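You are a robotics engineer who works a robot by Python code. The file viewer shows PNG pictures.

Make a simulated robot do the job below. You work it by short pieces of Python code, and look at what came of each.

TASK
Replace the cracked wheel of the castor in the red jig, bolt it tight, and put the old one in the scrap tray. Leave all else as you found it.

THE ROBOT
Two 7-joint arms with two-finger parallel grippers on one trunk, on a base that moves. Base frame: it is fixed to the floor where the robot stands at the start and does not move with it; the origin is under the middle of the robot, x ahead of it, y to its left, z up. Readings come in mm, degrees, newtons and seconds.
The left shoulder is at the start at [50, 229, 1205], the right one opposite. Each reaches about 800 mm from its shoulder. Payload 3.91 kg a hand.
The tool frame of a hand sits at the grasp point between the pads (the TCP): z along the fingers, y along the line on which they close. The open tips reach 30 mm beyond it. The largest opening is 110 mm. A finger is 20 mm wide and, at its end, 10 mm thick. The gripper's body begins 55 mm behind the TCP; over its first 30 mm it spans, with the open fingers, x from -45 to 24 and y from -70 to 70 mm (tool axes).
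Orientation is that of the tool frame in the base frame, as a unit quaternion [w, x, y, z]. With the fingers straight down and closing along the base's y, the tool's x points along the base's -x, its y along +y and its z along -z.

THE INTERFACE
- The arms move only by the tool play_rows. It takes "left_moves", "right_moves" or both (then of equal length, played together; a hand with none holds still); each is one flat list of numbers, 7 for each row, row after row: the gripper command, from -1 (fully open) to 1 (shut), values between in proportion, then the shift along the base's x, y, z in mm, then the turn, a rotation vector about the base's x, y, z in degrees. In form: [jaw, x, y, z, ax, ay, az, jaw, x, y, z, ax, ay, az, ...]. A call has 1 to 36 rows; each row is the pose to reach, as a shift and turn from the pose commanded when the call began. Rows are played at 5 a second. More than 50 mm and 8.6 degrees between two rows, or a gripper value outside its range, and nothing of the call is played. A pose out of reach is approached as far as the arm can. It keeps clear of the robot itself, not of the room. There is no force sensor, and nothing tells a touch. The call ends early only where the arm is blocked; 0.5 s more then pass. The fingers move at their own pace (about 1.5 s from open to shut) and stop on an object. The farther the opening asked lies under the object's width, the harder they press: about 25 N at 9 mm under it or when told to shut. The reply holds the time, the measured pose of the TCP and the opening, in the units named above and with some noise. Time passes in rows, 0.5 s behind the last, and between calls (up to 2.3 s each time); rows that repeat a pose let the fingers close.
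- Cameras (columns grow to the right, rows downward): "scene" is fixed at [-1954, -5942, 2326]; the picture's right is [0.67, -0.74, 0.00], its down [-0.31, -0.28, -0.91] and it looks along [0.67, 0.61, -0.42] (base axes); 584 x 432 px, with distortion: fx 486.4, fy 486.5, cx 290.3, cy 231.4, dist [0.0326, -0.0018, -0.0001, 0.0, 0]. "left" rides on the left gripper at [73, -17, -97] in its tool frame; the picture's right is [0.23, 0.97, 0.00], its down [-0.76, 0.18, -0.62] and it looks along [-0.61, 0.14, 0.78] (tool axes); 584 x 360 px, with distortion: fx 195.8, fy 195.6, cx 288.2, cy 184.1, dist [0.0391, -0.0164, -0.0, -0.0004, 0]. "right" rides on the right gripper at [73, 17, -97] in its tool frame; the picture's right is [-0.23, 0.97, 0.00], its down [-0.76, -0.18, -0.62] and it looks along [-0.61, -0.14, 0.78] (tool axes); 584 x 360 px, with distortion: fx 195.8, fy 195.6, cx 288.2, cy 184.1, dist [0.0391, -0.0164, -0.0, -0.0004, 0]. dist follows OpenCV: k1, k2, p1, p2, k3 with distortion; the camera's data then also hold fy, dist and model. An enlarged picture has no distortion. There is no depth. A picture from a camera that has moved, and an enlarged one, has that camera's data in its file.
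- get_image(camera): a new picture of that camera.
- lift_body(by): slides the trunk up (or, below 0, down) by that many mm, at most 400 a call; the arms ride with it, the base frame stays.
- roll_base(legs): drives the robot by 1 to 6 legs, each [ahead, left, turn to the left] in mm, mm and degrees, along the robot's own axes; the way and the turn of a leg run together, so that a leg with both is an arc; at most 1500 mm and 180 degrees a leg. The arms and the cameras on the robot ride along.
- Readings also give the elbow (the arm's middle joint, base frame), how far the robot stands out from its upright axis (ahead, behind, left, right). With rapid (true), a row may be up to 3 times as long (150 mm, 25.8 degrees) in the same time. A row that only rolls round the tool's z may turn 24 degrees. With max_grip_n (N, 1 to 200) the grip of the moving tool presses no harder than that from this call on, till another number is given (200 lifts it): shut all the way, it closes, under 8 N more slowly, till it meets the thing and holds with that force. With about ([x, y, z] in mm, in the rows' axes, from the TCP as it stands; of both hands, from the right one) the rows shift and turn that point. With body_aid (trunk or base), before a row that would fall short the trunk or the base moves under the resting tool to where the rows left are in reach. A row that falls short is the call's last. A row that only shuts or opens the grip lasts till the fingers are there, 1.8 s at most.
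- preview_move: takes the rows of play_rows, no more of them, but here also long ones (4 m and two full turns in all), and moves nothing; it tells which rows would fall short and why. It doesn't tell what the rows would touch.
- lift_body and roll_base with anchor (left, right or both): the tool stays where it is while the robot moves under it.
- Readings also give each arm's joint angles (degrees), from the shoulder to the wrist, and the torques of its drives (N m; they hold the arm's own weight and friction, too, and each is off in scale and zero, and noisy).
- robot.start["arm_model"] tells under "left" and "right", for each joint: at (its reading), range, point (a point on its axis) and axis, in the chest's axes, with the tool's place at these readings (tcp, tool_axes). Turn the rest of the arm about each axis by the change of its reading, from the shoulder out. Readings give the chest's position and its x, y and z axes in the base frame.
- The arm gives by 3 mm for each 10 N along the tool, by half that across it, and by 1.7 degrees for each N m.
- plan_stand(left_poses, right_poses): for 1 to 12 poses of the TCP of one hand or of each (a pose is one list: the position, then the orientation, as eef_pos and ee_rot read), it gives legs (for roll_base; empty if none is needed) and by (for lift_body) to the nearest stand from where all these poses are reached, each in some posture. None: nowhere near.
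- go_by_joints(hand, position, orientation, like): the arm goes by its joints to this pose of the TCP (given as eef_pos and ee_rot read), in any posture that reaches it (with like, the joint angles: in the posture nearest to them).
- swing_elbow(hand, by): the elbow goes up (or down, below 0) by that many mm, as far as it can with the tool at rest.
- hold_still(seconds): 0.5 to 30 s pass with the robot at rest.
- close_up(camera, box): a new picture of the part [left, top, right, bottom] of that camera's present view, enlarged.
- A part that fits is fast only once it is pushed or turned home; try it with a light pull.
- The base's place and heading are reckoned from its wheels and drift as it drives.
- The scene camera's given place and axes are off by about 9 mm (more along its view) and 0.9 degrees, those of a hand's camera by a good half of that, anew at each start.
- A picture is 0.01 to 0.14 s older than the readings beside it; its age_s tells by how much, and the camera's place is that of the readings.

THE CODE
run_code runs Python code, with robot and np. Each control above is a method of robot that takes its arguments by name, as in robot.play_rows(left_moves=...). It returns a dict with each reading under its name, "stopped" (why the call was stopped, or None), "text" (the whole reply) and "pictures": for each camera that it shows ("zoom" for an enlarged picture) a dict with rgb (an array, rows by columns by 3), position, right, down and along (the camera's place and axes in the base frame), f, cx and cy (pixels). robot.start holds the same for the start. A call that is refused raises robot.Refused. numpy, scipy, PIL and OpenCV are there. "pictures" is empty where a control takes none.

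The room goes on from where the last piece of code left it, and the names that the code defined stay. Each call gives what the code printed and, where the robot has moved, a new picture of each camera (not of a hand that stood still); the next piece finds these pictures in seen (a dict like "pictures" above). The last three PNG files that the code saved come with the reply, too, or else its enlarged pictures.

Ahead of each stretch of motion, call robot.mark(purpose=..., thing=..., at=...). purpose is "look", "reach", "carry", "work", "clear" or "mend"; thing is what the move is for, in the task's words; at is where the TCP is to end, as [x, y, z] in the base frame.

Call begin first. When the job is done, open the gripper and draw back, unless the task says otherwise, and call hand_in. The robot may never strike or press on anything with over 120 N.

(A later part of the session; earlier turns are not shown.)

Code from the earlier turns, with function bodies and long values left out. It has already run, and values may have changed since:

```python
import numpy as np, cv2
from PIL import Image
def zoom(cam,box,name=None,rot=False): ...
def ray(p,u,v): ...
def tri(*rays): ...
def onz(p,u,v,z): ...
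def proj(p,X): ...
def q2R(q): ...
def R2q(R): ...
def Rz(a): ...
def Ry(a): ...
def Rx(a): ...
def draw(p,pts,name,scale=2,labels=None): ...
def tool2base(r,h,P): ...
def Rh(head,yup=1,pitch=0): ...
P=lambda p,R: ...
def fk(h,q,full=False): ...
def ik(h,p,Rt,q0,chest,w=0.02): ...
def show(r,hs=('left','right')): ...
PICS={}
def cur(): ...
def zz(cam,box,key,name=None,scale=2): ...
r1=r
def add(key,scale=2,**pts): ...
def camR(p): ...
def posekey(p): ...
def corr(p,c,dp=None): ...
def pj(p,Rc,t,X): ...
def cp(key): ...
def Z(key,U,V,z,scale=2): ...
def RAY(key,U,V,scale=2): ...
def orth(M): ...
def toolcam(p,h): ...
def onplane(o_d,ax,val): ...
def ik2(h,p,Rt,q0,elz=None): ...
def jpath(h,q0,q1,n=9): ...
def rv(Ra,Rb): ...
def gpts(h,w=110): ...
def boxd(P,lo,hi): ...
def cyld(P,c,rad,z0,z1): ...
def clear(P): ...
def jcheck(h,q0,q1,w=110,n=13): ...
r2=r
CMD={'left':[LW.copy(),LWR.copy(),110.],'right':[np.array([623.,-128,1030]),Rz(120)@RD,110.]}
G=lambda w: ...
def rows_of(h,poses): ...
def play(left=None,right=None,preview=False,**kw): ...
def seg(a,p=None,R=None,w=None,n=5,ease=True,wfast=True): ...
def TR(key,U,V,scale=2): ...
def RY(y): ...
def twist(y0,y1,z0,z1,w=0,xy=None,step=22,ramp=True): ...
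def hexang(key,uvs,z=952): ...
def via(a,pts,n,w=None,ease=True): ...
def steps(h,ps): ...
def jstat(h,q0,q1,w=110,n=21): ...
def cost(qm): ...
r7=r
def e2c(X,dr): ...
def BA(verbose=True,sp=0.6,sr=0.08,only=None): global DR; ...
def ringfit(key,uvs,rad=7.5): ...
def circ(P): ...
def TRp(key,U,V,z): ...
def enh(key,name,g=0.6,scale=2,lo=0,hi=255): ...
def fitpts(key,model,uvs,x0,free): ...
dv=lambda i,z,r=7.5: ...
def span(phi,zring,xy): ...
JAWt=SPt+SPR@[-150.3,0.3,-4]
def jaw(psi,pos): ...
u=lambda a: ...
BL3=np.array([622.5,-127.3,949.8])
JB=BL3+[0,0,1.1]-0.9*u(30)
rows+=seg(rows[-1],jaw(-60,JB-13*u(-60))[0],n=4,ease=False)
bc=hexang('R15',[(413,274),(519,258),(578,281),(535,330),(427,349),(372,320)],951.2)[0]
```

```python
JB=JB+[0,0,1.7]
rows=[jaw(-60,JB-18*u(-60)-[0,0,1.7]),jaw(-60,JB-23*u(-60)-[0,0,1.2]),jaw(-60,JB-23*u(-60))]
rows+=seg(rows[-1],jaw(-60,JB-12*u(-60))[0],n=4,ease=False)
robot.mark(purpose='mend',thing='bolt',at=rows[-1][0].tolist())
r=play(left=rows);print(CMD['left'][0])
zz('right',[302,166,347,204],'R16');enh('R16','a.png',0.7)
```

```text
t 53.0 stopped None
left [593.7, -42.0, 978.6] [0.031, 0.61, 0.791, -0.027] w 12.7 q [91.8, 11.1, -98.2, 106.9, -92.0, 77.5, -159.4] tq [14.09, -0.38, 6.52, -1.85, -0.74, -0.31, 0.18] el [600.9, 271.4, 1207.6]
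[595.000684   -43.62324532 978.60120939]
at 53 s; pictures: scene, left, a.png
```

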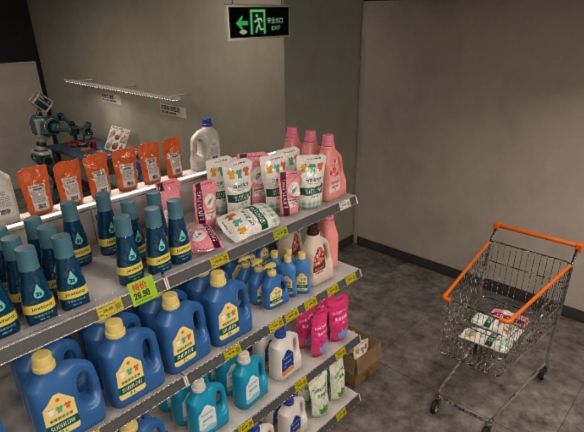

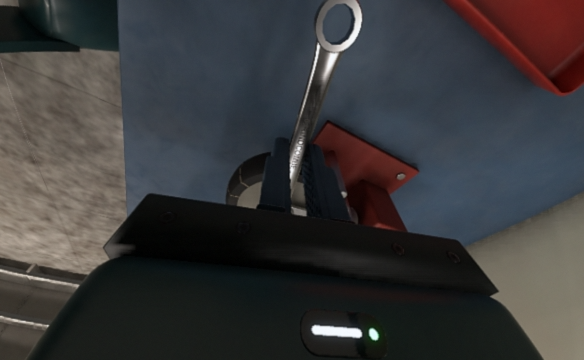

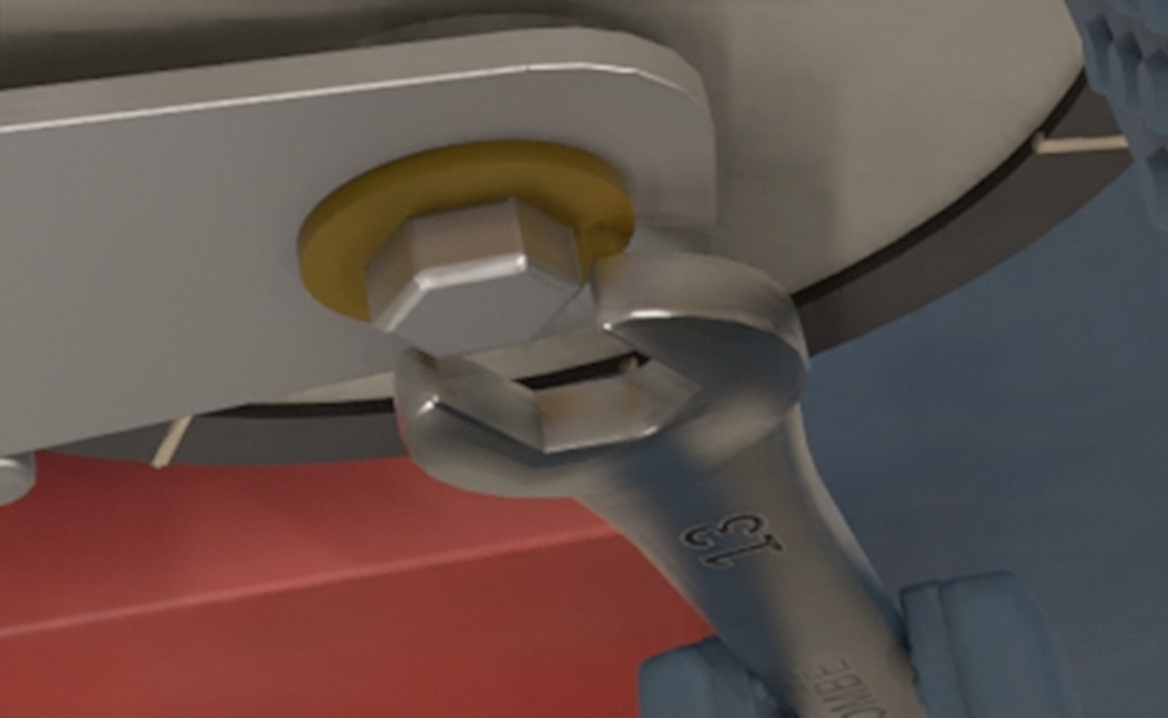

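```python
h=hexang('R16',[(419,281),(523,265),(583,288),(540,337),(432,356),(377,327)],951.2);print(h);bc=h[0]
for z in (952,953,954,955):
    Pj=np.array([Z('R16',*uv,z) for uv in[(437,398),(546,452),(651,433),(699,388),(609,325)]])-bc
    print(z,'along',(Pj@u(-60)).round(1),'lat',(Pj@u(30)).round(1))
def jawpos(r): return tool2base(r,'left',JAWt)
print(jawpos(r),(jawpos(r)-BL3)@u(-60),(jawpos(r)-BL3)@u(30))
zz('right',[312,174,334,192],'R16b');enh('R16b','a.png',0.7)
zz('scene',[76,137,84,144],'S5');enh('S5','b.png',0.7)
```

```text
(array([ 624.4, -124.6,  951.2]), np.float64(1.4), array([7.1, 6.7, 7.5, 7.3, 7.3, 7.3]))
952 along [ -8.2 -23.1 -26.9 -22.9  -8.4] lat [ 9.4  9.3  2.2 -4.5 -5.7]
953 along [ -6.4 -21.1 -24.9 -21.   -6.5] lat [ 8.3  8.2  1.1 -5.4 -6.6]
954 along [ -4.5 -19.2 -22.9 -19.   -4.7] lat [ 7.1  7.2  0.1 -6.3 -7.6]
955 along [ -2.7 -17.3 -20.9 -17.1  -2.8] lat [ 6.1  6.1 -0.8 -7.4 -8.4]
[ 613.93025232 -115.88883658  952.65153813] -14.167231244273669 -1.716037485768333
at 53 s; pictures: a.png, b.png
```

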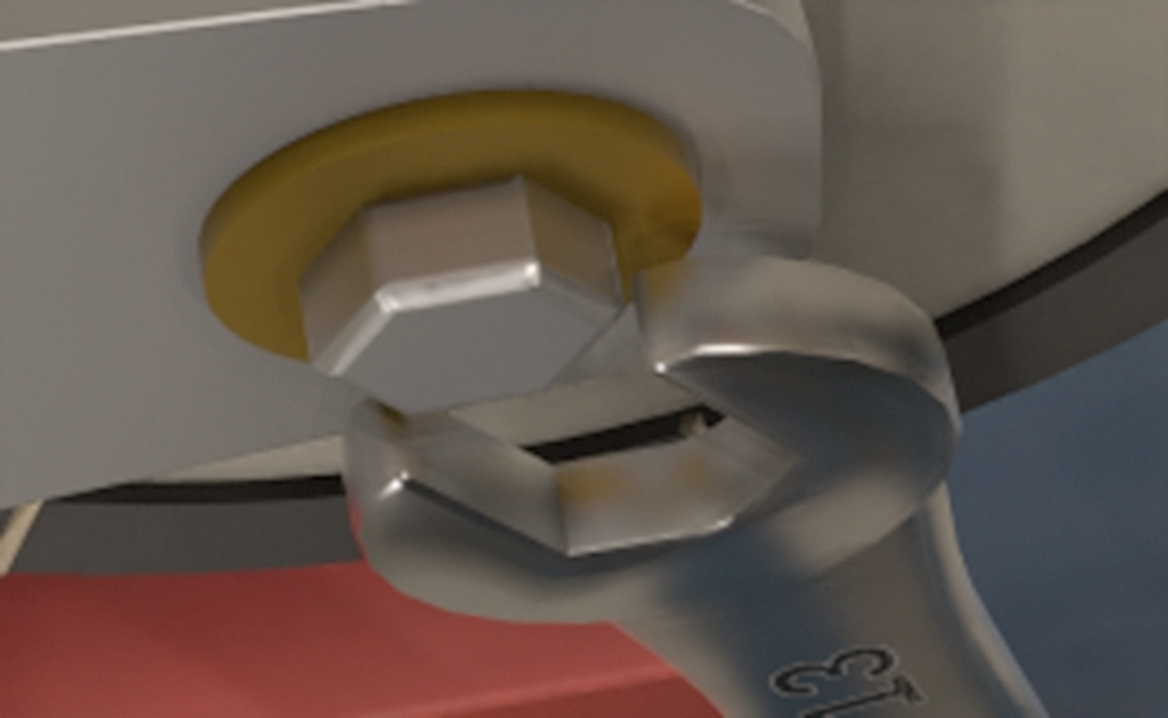

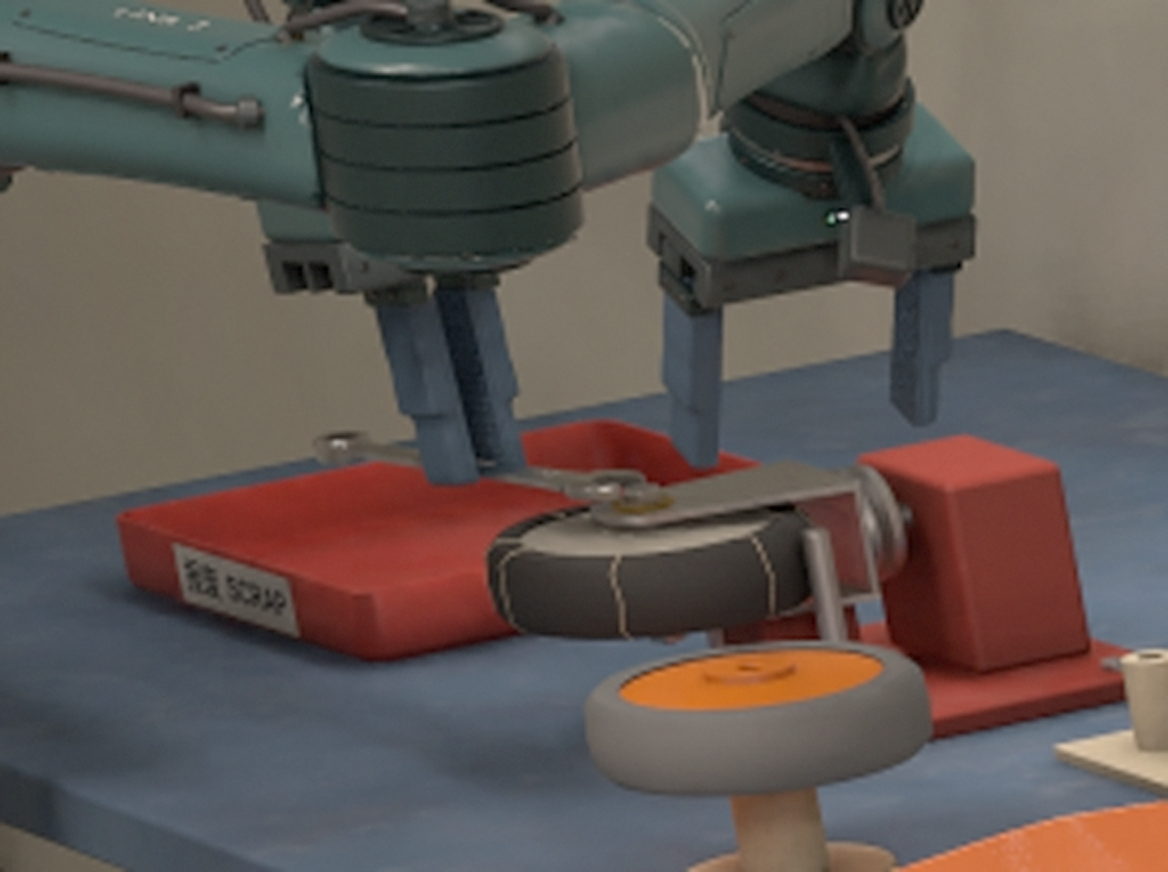

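```python
JB=JB-0.9*u(30)-[0,0,0.5]
rows=[jaw(-60,JB-12*u(-60)),jaw(-60,JB-10.5*u(-60)-0.4*u(30)),jaw(-60,JB-9*u(-60)+0.3*u(30)),jaw(-60,JB-7.5*u(-60)-0.3*u(30)),jaw(-60,JB-6*u(-60))]
robot.mark(purpose='work',thing='bolt',at=rows[-1][0].tolist())
r=play(left=rows);print(CMD['left'][0],(jawpos(r)-BL3)@u(-60),(jawpos(r)-BL3)@u(30),jawpos(r)[2])
zz('right',[302,166,347,204],'R17');enh('R17','a.png',0.7)
```

```text
t 54.2 stopped None
left [593.1, -42.9, 977.3] [0.024, 0.61, 0.792, -0.024] w 12.7 q [91.7, 10.3, -98.3, 106.0, -91.6, 78.3, -159.5] tq [15.4, -2.76, 9.49, -3.14, -1.82, -2.68, 0.12] el [598.5, 261.8, 1206.9]
[597.22126114 -49.26939774 978.10120939] -14.073337683269518 -2.604482031880116 950.2175343214122
at 54 s; pictures: scene, a.png
```

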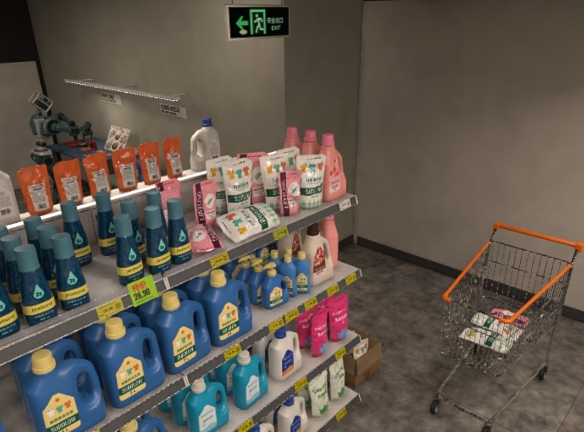

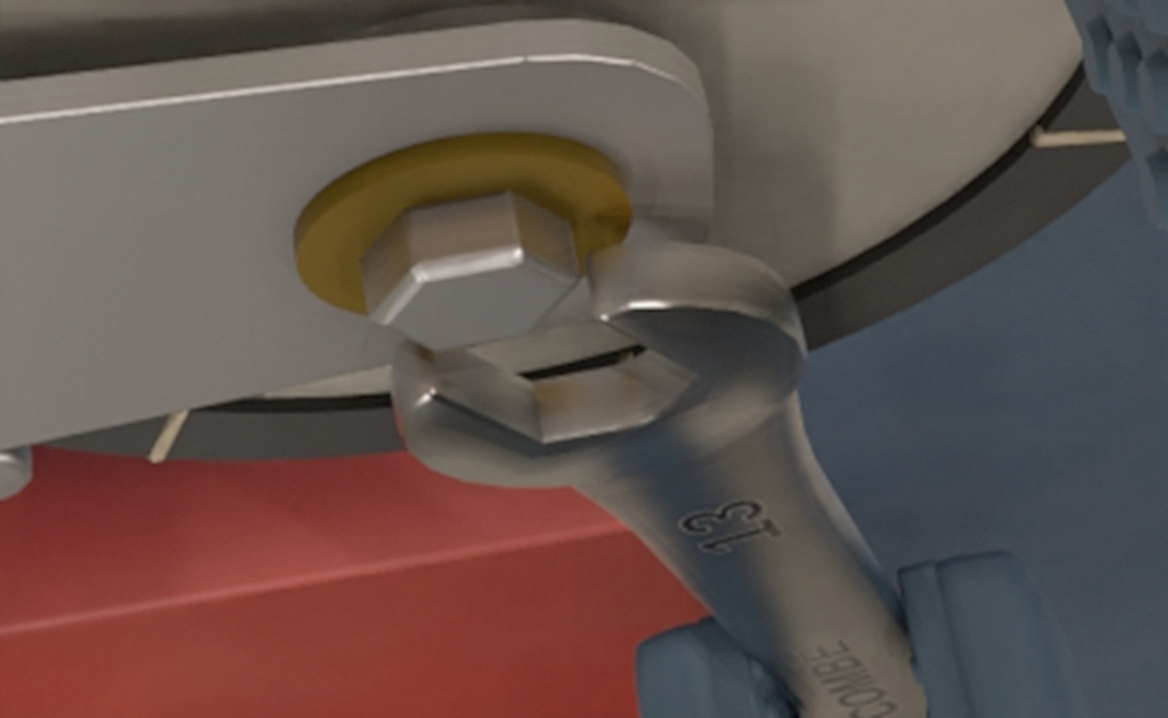

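```python
robot.mark(purpose='mend',thing='spanner',at=jaw(-60,JB-16*u(-60)+[0,0,5])[0].tolist())
r=play(left=[jaw(-60,JB-12*u(-60)),jaw(-60,JB-16*u(-60)+[0,0,1.5]),jaw(-60,JB-16*u(-60)+[0,0,5.5])])
zz('scene',[30,70,210,200],'S6');enh('S6','a.png',0.7)
enh('L6jig','x.png')
im=np.vstack([np.hstack([r1['pictures']['right']['rgb'],r1['pictures']['left']['rgb']]),np.hstack([r7['pictures']['left']['rgb'],r2['pictures']['right']['rgb']])])
Image.fromarray((255*(im/255.)**0.65).astype(np.uint8)).save('b.png')
zz('right',[302,166,347,204],'R18');enh('R18','c.png',0.7)
```

```text
t 55.4 stopped None
left [592.5, -41.6, 983.9] [0.033, 0.608, 0.793, -0.027] w 12.7 q [92.3, 11.6, -97.7, 107.9, -91.7, 77.9, -158.5] tq [13.48, -0.56, 5.68, -0.37, -0.11, -0.01, 0.02] el [602.0, 271.1, 1214.8]
Traceback (most recent call last):
  File "code57", line 6, in <module>
    im=np.vstack([np.hstack([r1['pictures']['right']['rgb'],r1['pictures']['left']['rgb']]),np.hstack([r7['pictures']['left']['rgb'],r2['pictures']['right']['rgb']])])
                             ~~~~~~~~~~~~~~^^^^^^^^^
KeyError: 'right'
at 55 s; pictures: scene, left, a.png, x.png
```

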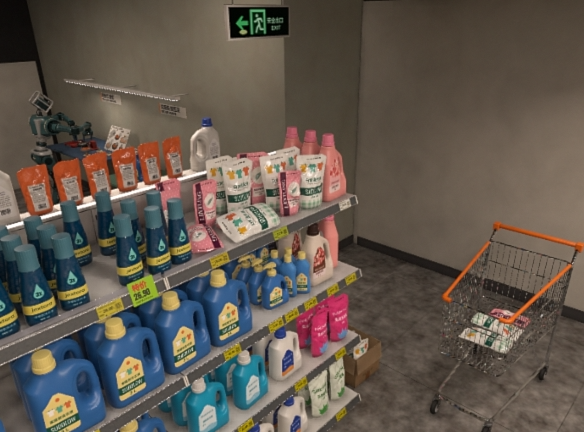

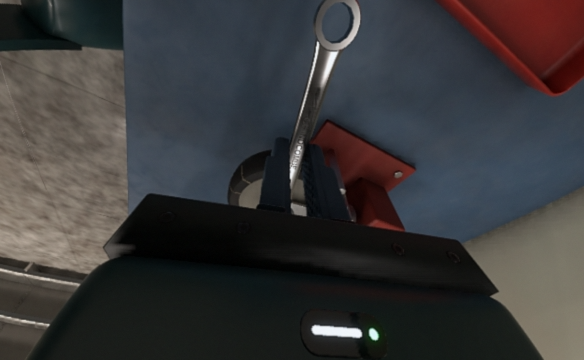

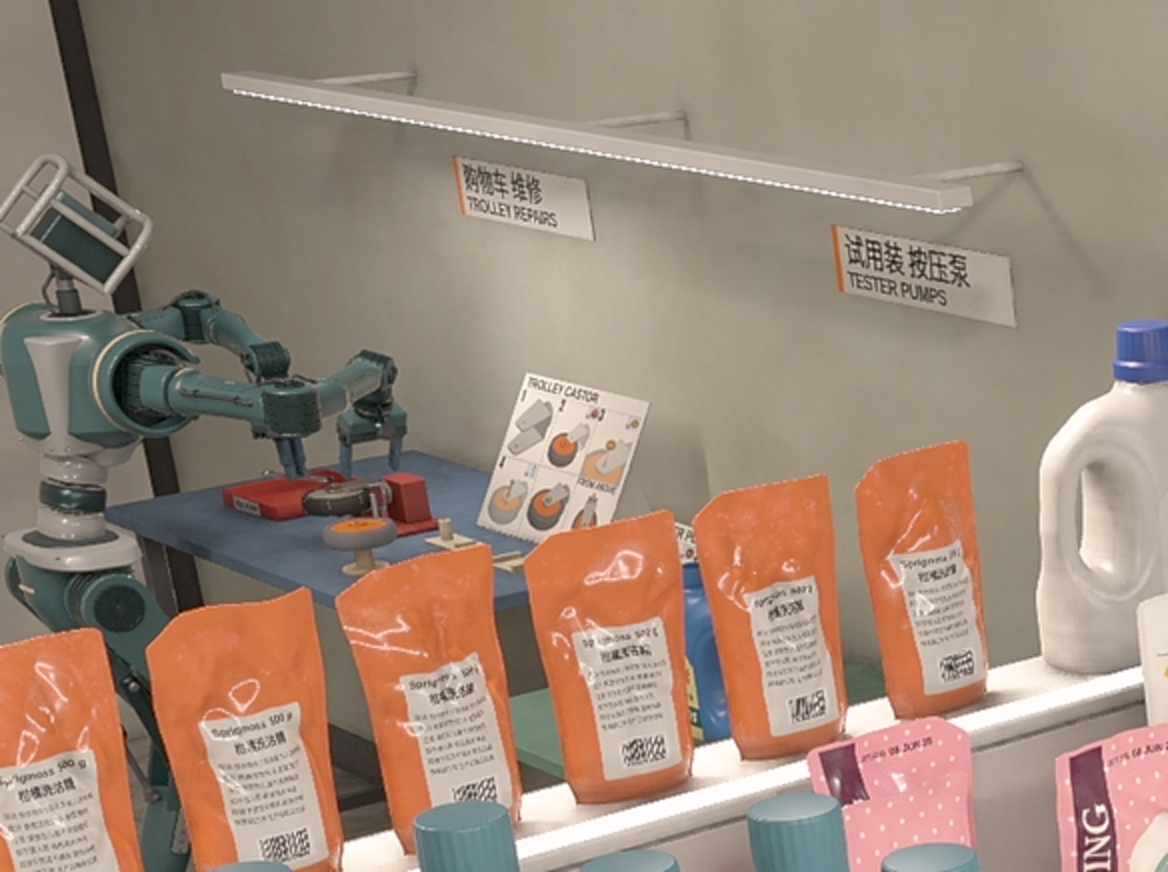

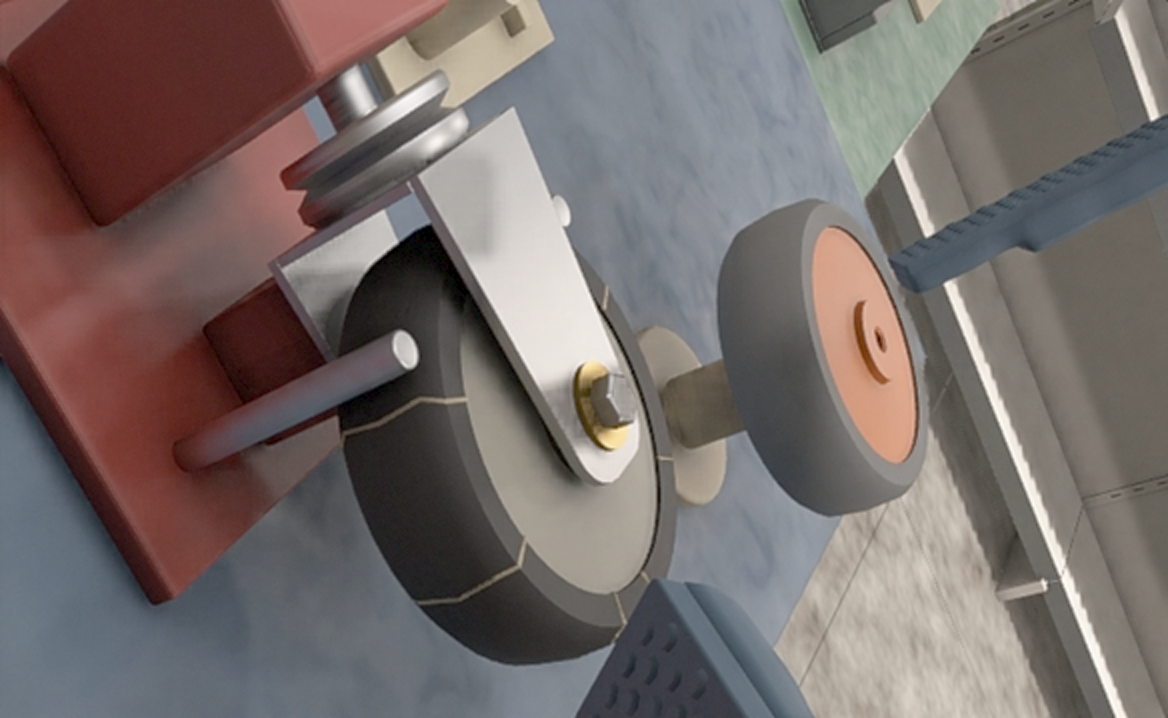

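```python
zz('right',[302,166,347,204],'R18');enh('R18','a.png',0.7)
zz('left',[300,0,370,60],'L18ring');enh('L18ring','b.png',0.9,2,10,200)
zz('left',[300,110,425,215],'L18jig');enh('L18jig','c.png',0.7)
print(jawpos(r),(jawpos(r)-BL3)@u(-60),(jawpos(r)-BL3)@u(30))
```

```text
[ 613.22793156 -115.43528728  958.19301341] -14.911176843638396 -2.097490451650915
at 55 s; pictures: a.png, b.png, c.png
```

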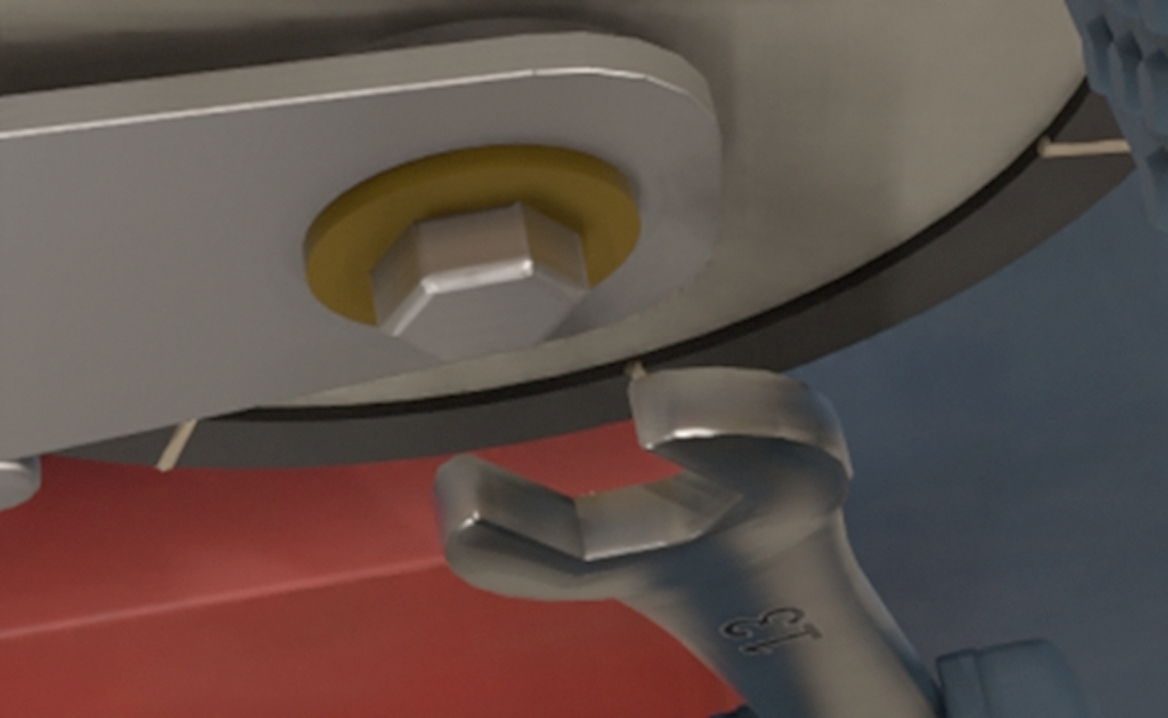

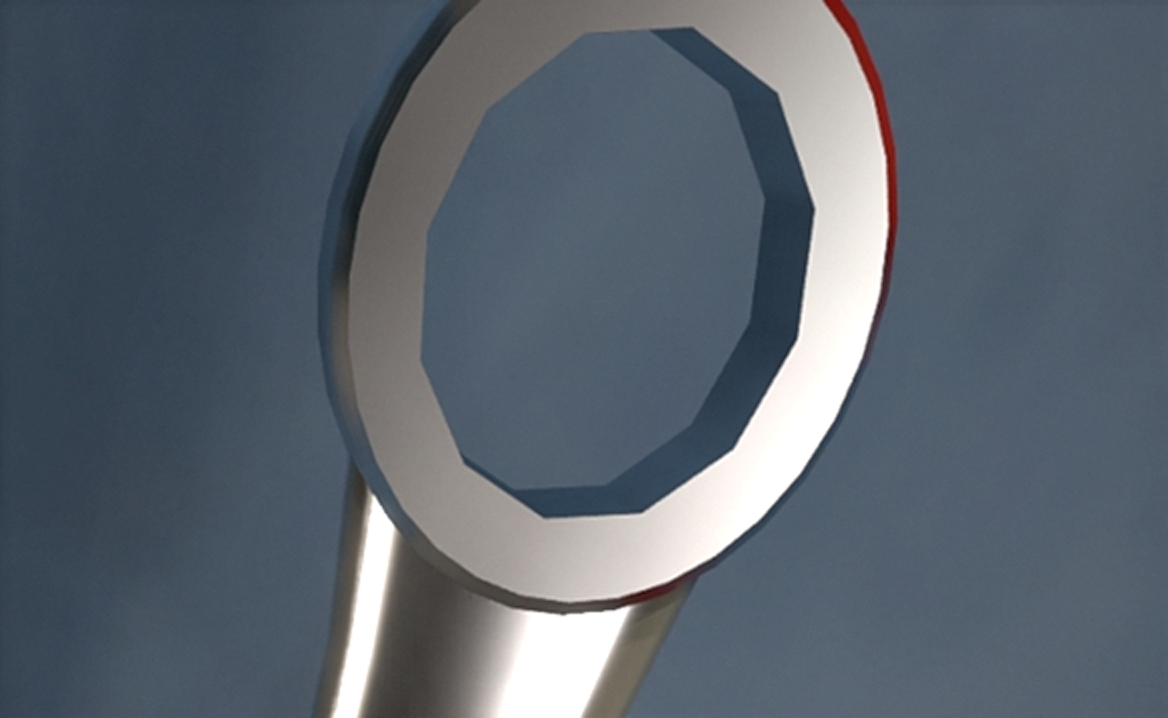

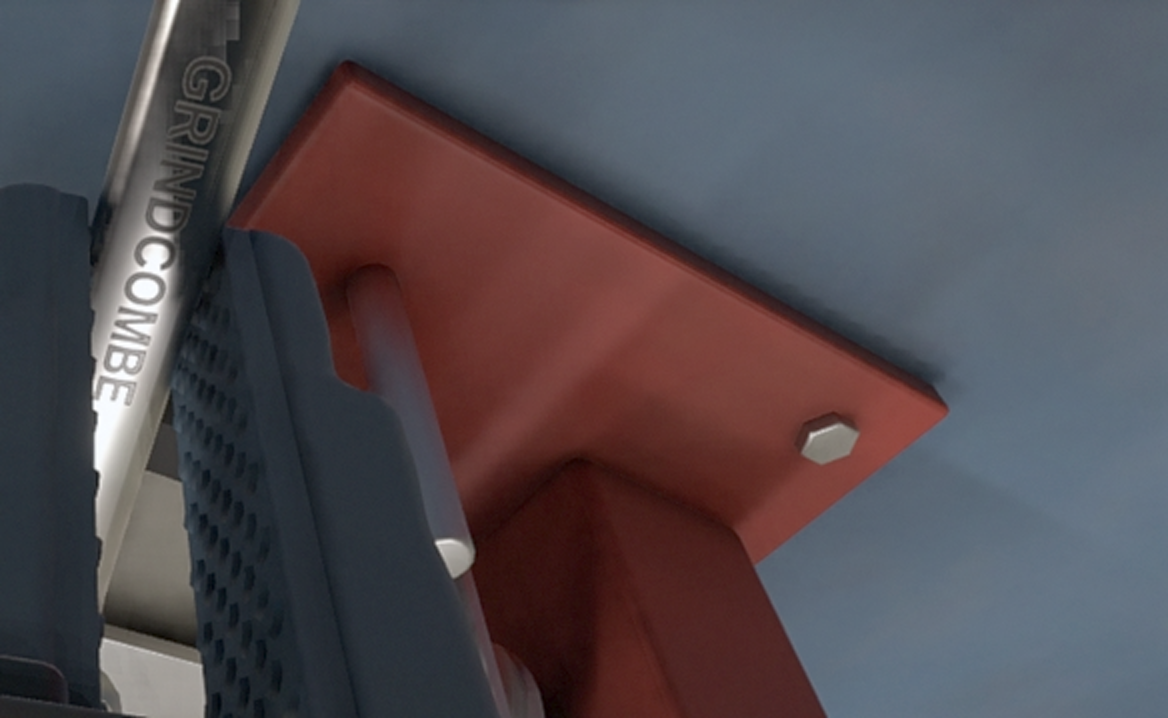

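```python
top={-1:(585,34),0:(693,27),1:(778,93),2:(815,210),3:(798,338),4:(734,449),5:(642,513),6:(545,518),7:(464,464),8:(421,359),9:(427,232),10:(487,109)}
bot={1:(730,92),2:(765,197),3:(751,320),4:(693,425),5:(609,485),6:(516,490)}
x,e=fitpts('L18ring',[dv(i,-8) for i in top]+[dv(i,0) for i in bot],list(top.values())+list(bot.values()),[75.8,0.4,25,0,0,0],[0,1,2,3,4,5]);print(x,e)
top15={-1:(601,51),0:(711,43),1:(797,110),2:(834,228),3:(815,360),4:(750,469),5:(654,534),6:(556,539),7:(475,483),8:(432,379),9:(440,248),10:(500,128)}
bot15={1:(749,98),2:(783,207),3:(768,331),4:(708,436),5:(622,496),6:(527,501)}
print('L15',fitpts('L15ring',[dv(i,-8) for i in top15]+[dv(i,0) for i in bot15],list(top15.values())+list(bot15.values()),[75.8,0.4,25,0,0,0],[0,1,2,3,4,5]))
h=hexang('R18',[(424,284),(528,268),(588,291),(545,340),(437,359),(382,330)],951.2);print(h);bc=h[0]
for z in (957,958,959,960,961):
    Pj=np.array([Z('R18',*uv,z) for uv in[(478,516),(586,559),(695,538),(742,494),(651,445)]])-bc
    print(z,'along',(Pj@u(-60)).round(1),'lat',(Pj@u(30)).round(1))
```

```text
[ 7.628e+01  3.900e-01  2.592e+01 -5.000e-02  3.420e+00 -5.600e-01] 0.9
L15 (array([76.03,  0.64, 23.63,  0.27,  5.32, -0.46]), 0.9)
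(array([ 622.3, -127.4,  951.2]), np.float64(1.3), array([7.1, 6.7, 7.4, 7.3, 7.3, 7.2]))
957 along [-17.9 -32.  -35.6 -31.3 -17.8] lat [13.6 12.8  5.1 -1.7 -1.8]
958 along [-15.9 -29.9 -33.5 -29.1 -15.8] lat [12.4 11.6  4.  -2.7 -2.8]
959 along [-13.9 -27.8 -31.3 -27.1 -13.8] lat [11.3 10.5  3.  -3.7 -3.8]
960 along [-11.9 -25.6 -29.2 -24.9 -11.7] lat [10.1  9.4  1.8 -4.7 -4.9]
961 along [ -9.9 -23.4 -26.9 -22.8  -9.8] lat [ 8.9  8.2  0.8 -5.7 -5.9]
at 55 s; pictures: none, as the robot has not moved
```

```python
a=CMD['left'];tgt=a[0]+15.5*u(-60)
rows=seg(a,tgt+[0,0,-2],n=3,ease=False);rows+=seg(rows[-1],tgt+[0,0,-6.5],n=3,ease=False)
robot.mark(purpose='work',thing='bolt',at=rows[-1][0].tolist())
r=play(left=rows);print(CMD['left'][0])
zz('right',[303,172,337,202],'R19');enh('R19','a.png',0.7)
zz('left',[300,0,370,60],'L19ring');enh('L19ring','b.png',0.9,2,10,200)
```

```text
t 56.6 stopped None
left [601.0, -56.3, 979.5] [0.033, 0.607, 0.794, -0.027] w 12.7 q [91.5, 9.0, -97.9, 104.1, -92.0, 77.5, -159.7] tq [12.73, -0.01, 5.0, -0.08, -0.11, 0.02, 0.04] el [602.3, 257.1, 1210.0]
[599.97126114 -54.03253746 977.10120939]
at 57 s; pictures: scene, left, a.png, b.png
```

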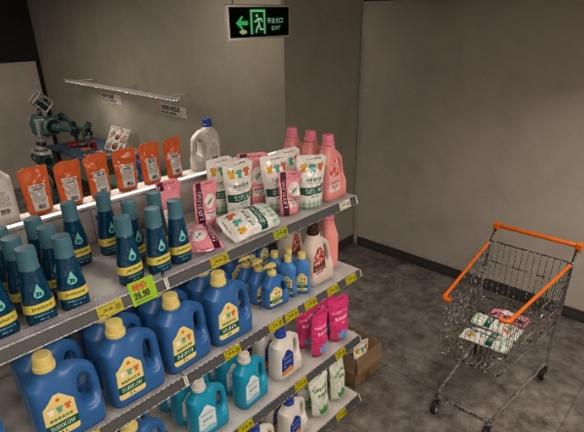

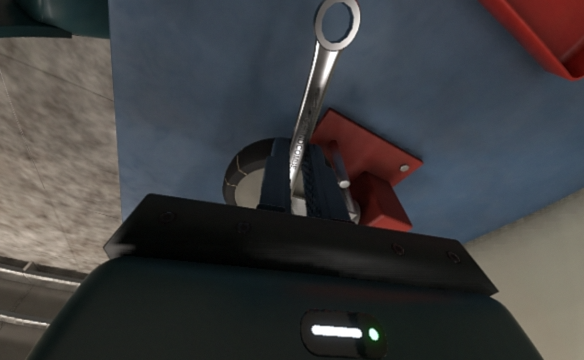

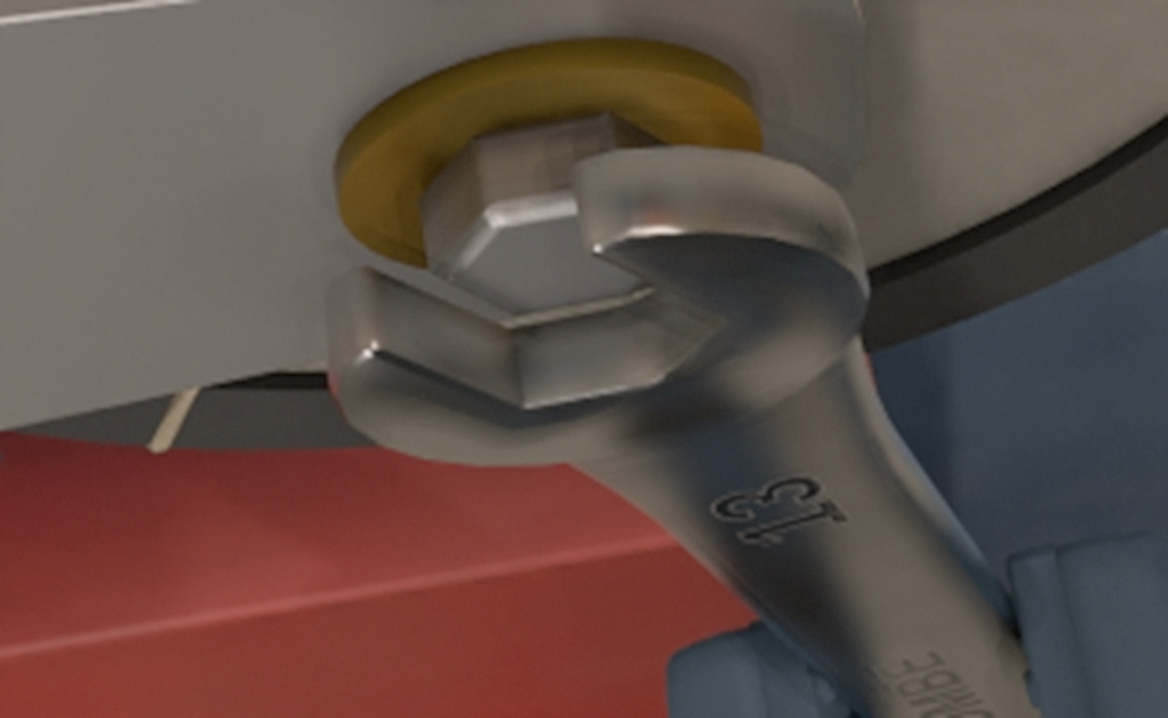

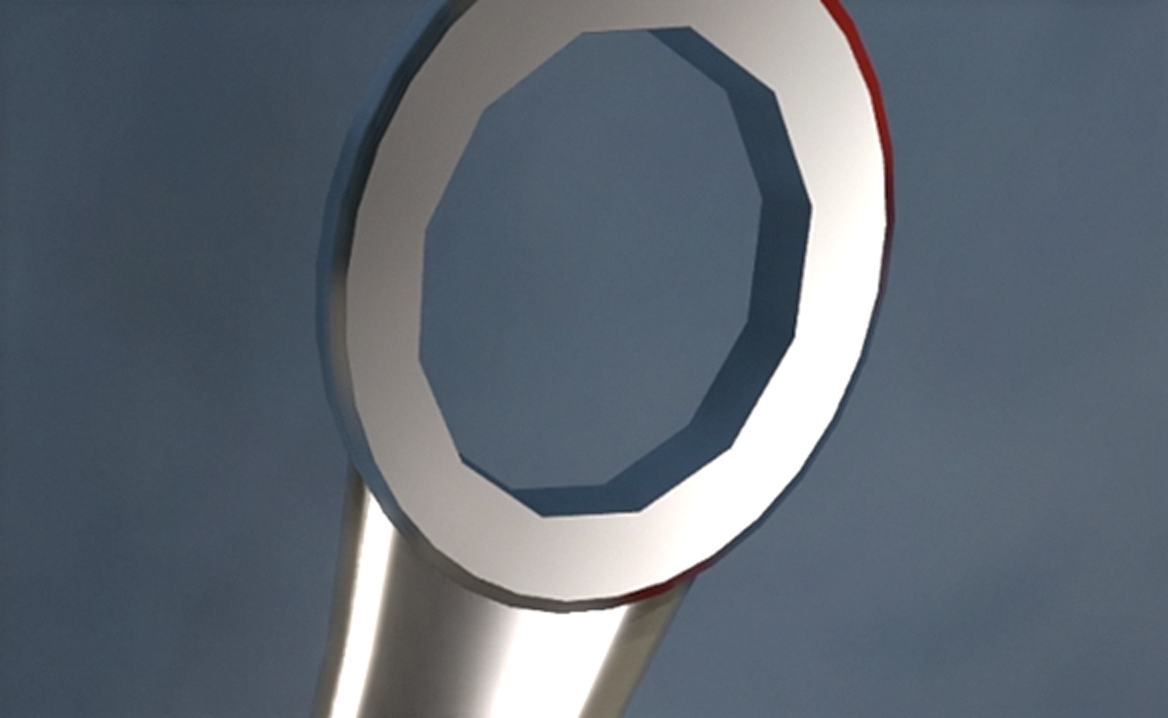

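```python
h=hexang('R19',[(489,213),(628,193),(700,224),(640,287),(507,315),(435,270)],951.2);print(h);bc=h[0]
for z in (956,957,958,959):
    Pj=np.array([Z('R19',*uv,z) for uv in[(378,349),(526,407),(662,380),(726,320),(601,250)]])-bc
    print(z,'along',(Pj@u(-60)).round(1),'lat',(Pj@u(30)).round(1))
a=CMD['left']
rows=seg(a,a[0]+[0,0,-4],n=4,ease=False)
robot.mark(purpose='work',thing='bolt',at=rows[-1][0].tolist())
r=play(left=rows);print(CMD['left'][0])
zz('right',[303,172,337,202],'R20');enh('R20','a.png',0.7)
zz('left',[300,0,370,60],'L20ring');enh('L20ring','b.png',0.9,2,10,200)
```

```text
(array([ 622.1, -127.4,  951.2]), np.float64(0.3), array([7.4, 6.9, 7.5, 7.2, 7.8, 7.4]))
956 along [ 6.9 -6.3 -9.6 -5.9  7. ] lat [ 8.8  7.8  0.7 -5.8 -6. ]
957 along [ 8.8 -4.3 -7.7 -4.   8.8] lat [ 7.8  6.7 -0.3 -6.8 -7.1]
958 along [10.5 -2.4 -5.7 -2.1 10.6] lat [ 6.6  5.6 -1.3 -7.8 -8. ]
959 along [12.2 -0.5 -3.8 -0.2 12.4] lat [ 5.5  4.5 -2.4 -8.8 -9. ]
t 57.7 stopped None
left [599.8, -54.2, 973.4] [0.032, 0.608, 0.793, -0.027] w 12.9 q [91.1, 9.1, -98.3, 104.0, -92.4, 77.2, -160.0] tq [13.1, -0.81, 5.38, -1.2, -0.36, -0.16, 0.06] el [599.8, 259.0, 1206.6]
[599.97126114 -54.03253746 973.10120939]
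at 58 s; pictures: scene, left, a.png, b.png
```

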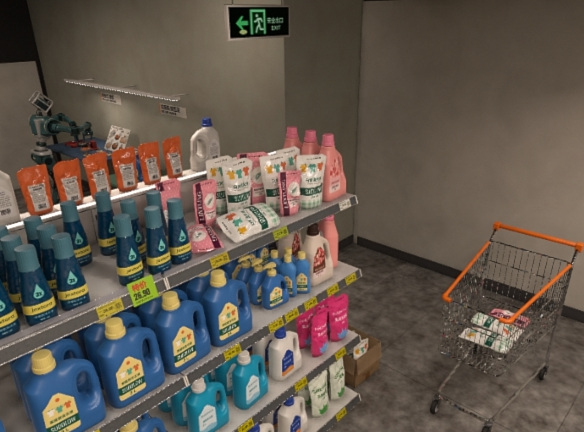

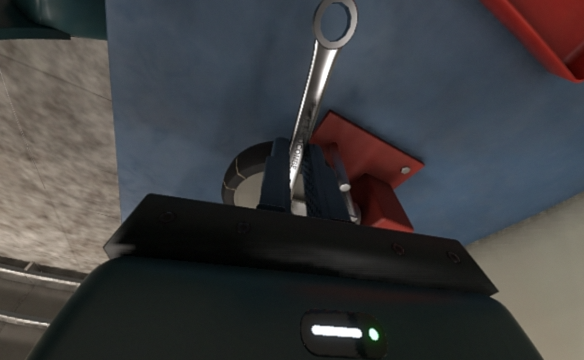

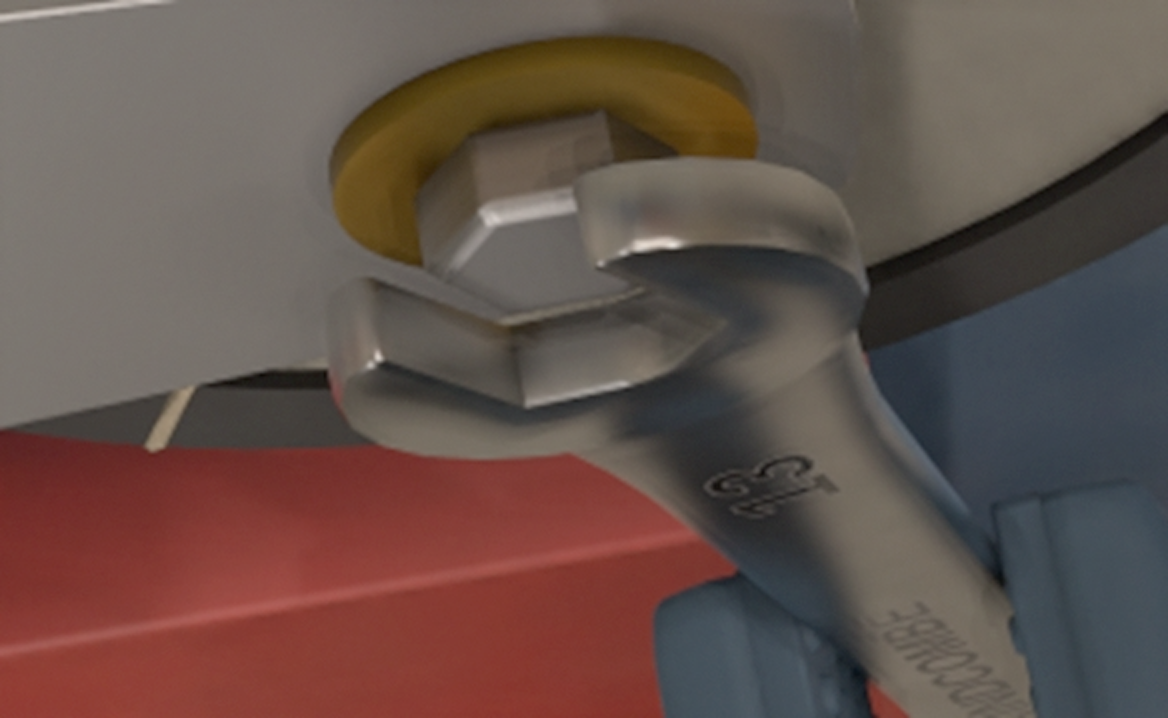

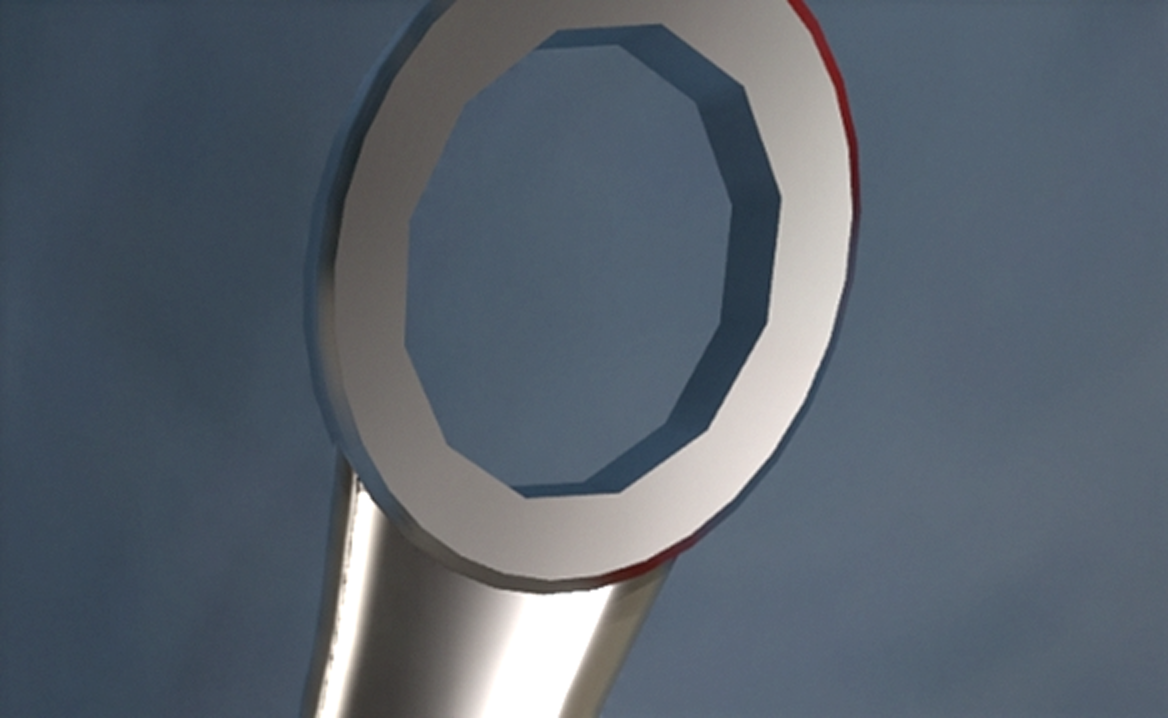

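```python
def edge(img,y0,y1,x0,x1):
    g=img[y0:y1,x0:x1].astype(float);m=(g[...,0]-g[...,2]).mean(0);d=np.abs(np.diff(m));k=d.argmax();w=d[max(k-3,0):k+4];return x0+(np.arange(max(k-3,0),k+4)*w).sum()/w.sum()
for k in('R4bolt','R5bolt'):
    im=PICS[k]['rgb'];print(k,edge(im,205,215,105,130),edge(im,270,280,50,80),edge(im,200,210,455,480),edge(im,250,258,465,490))
Image.fromarray(np.hstack([PICS['R4bolt']['rgb'],PICS['R5bolt']['rgb']])).save('a.png')
def show2(key,name):
    im=PICS[key]['rgb'];Image.fromarray(cv2.resize(im,None,fx=2,fy=2,interpolation=cv2.INTER_CUBIC)).rotate(180).save(name)
zz('right',[0,15,125,235],'Rcard');show2('Rcard','b.png')
zz('right',[235,190,345,245],'Rfar');enh('Rfar','c.png',0.6)
```

```text
R4bolt 117.05 63.6597510373444 468.6060606060606 480.1442006269592
R5bolt 116.97575757575757 63.70833333333333 468.0740740740741 480.17021276595744
at 58 s; pictures: a.png, b.png, c.png
```

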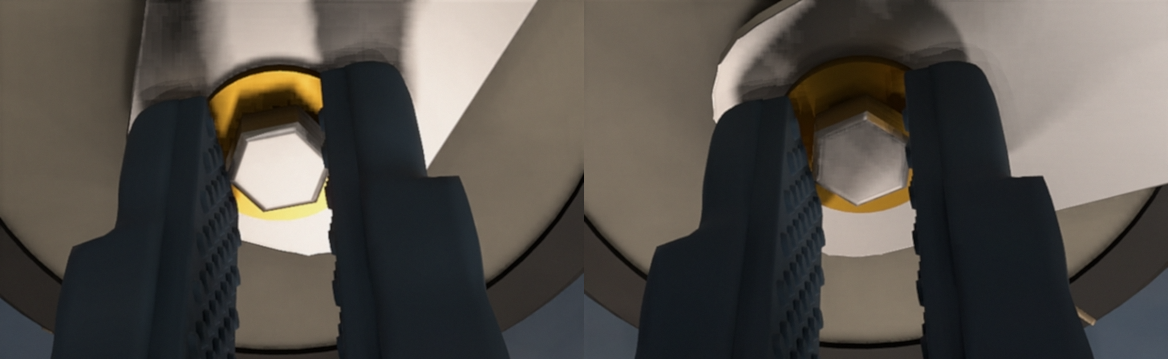

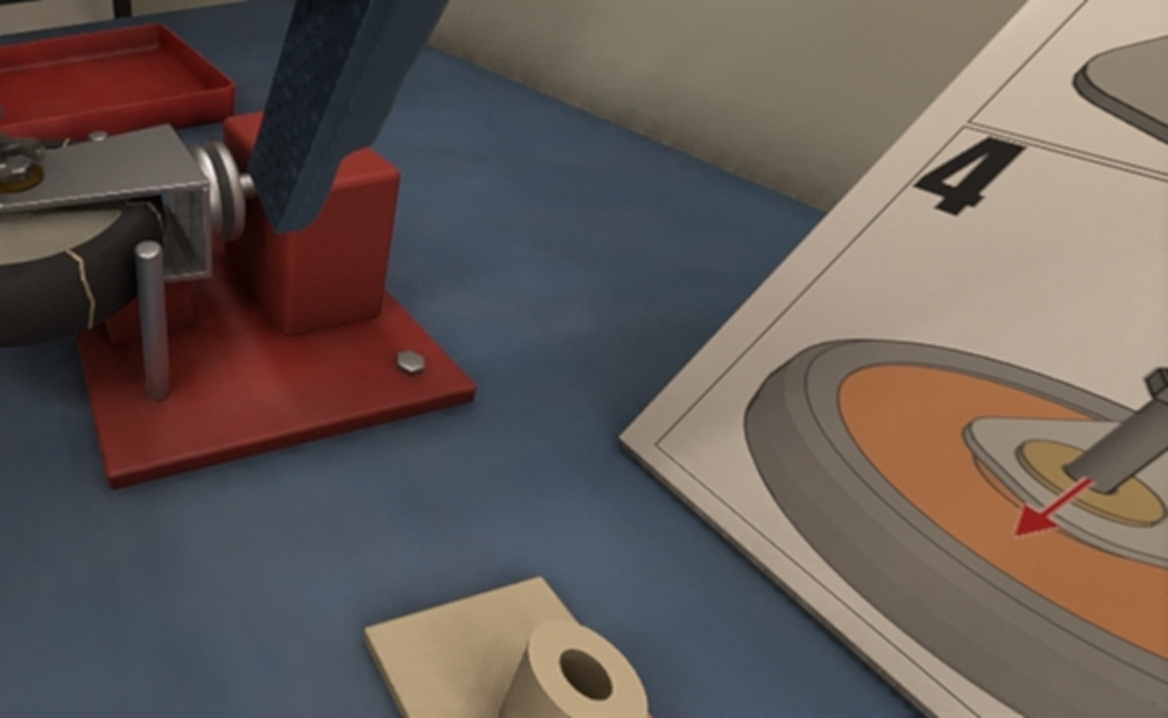

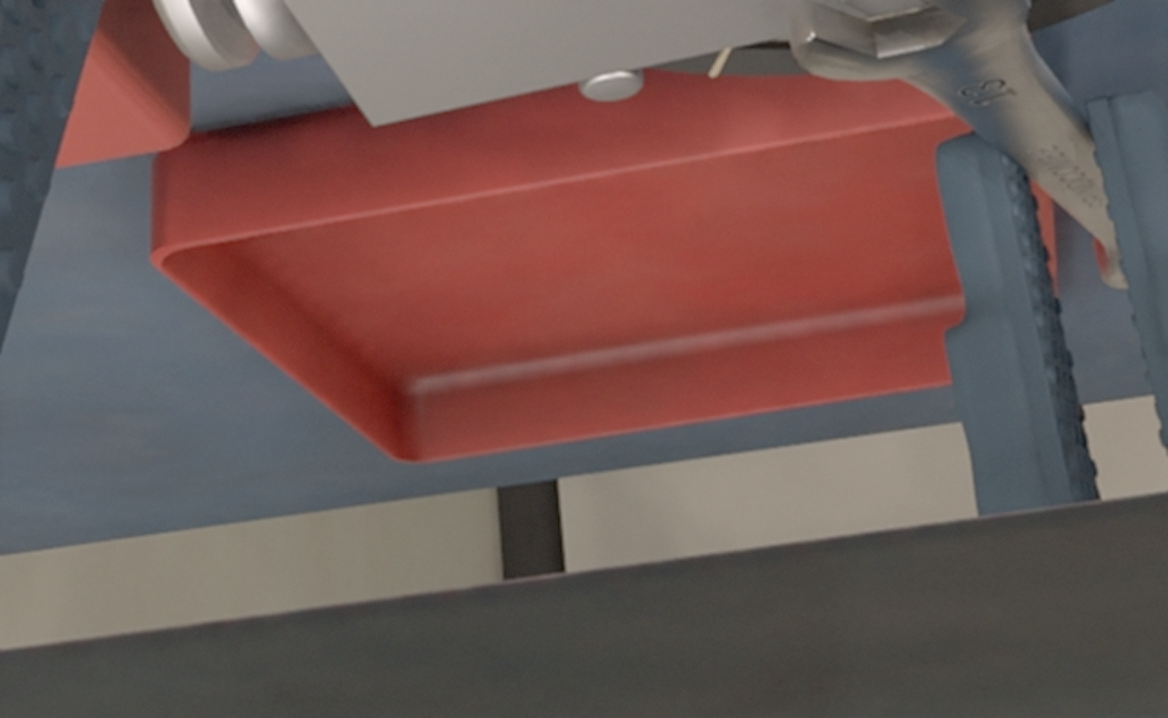

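```python
top={-1:(556,30),0:(661,24),1:(744,86),2:(781,197),3:(768,321),4:(708,430),5:(621,492),6:(527,498),7:(447,445),8:(405,346),9:(410,221),10:(466,104)}
bot={0:(618,44),1:(696,103),2:(732,204),3:(721,319),4:(667,421),5:(586,481)}
x,e=fitpts('L20ring',[dv(i,-8) for i in top]+[dv(i,0) for i in bot],list(top.values())+list(bot.values()),[75.8,0.4,25,0,0,0],[0,1,2,3,4,5]);print(x,e)
P19=np.array([599.97,-54.03,977.1]);R19=CMD['left'][1]
J19=R19.T@(np.array([622.5,-127.3,951.0])-P19);print('jaw bottom centre in tool (before tipping)',J19)
dt=-np.degrees(np.arctan2(x[2]-26.2,76));piv=np.array([0,0,26.])
JAWt=piv+Ry(dt)@(J19-piv);SPR=Ry(3.2+dt);print(dt,JAWt)
print('now',CMD['left'][0]+CMD['left'][1]@JAWt)
BC=np.array([622.5,-127.3,0])
rows=seg(CMD['left'],*jaw(-60,BC+[0,0,950.6]-0.3*u(-60))[:2],n=2,ease=False)
for i in range(1,17):
    ps=-60+i*4.2
    rows.append(jaw(ps,BC+[0,0,950.6-0.14*i]-0.3*u(ps)))
print(steps('left',rows));t=play(left=rows,preview=True)
robot.mark(purpose='work',thing='bolt',at=rows[-1][0].tolist())
if 'every row' in t:
    r=play(left=rows);print(CMD['left'][0])
    zz('right',[303,170,343,204],'R21');enh('R21','a.png',0.7)
    zz('left',[300,0,370,60],'L21ring');enh('L21ring','b.png',0.9,2,10,200)
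```

```text
[76.16  0.37 31.08 -0.53 -0.4  -0.86] 1.0
jaw bottom centre in tool (before tipping) [-74.2295539    2.79863743  32.24042117]
-3.6739484780075835 [-74.47687878   2.79863743  27.47107295]
now [ 622.46472389 -127.1661786   951.77487919]
(np.float64(5.5), np.float64(4.2))
every row is in reach
t 61.8 stopped None
left [547.7, -121.5, 976.0] [-0.002, 0.067, 0.998, 0.0] w 12.5 q [92.5, -7.0, -98.3, 96.7, -88.1, 81.1, -84.5] tq [12.04, 0.49, 5.8, -0.89, 0.06, 0.13, -0.03] el [599.0, 172.3, 1212.4]
[ 548.26239919 -120.03385714  976.44619594]
at 62 s; pictures: scene, left, a.png, b.png
```

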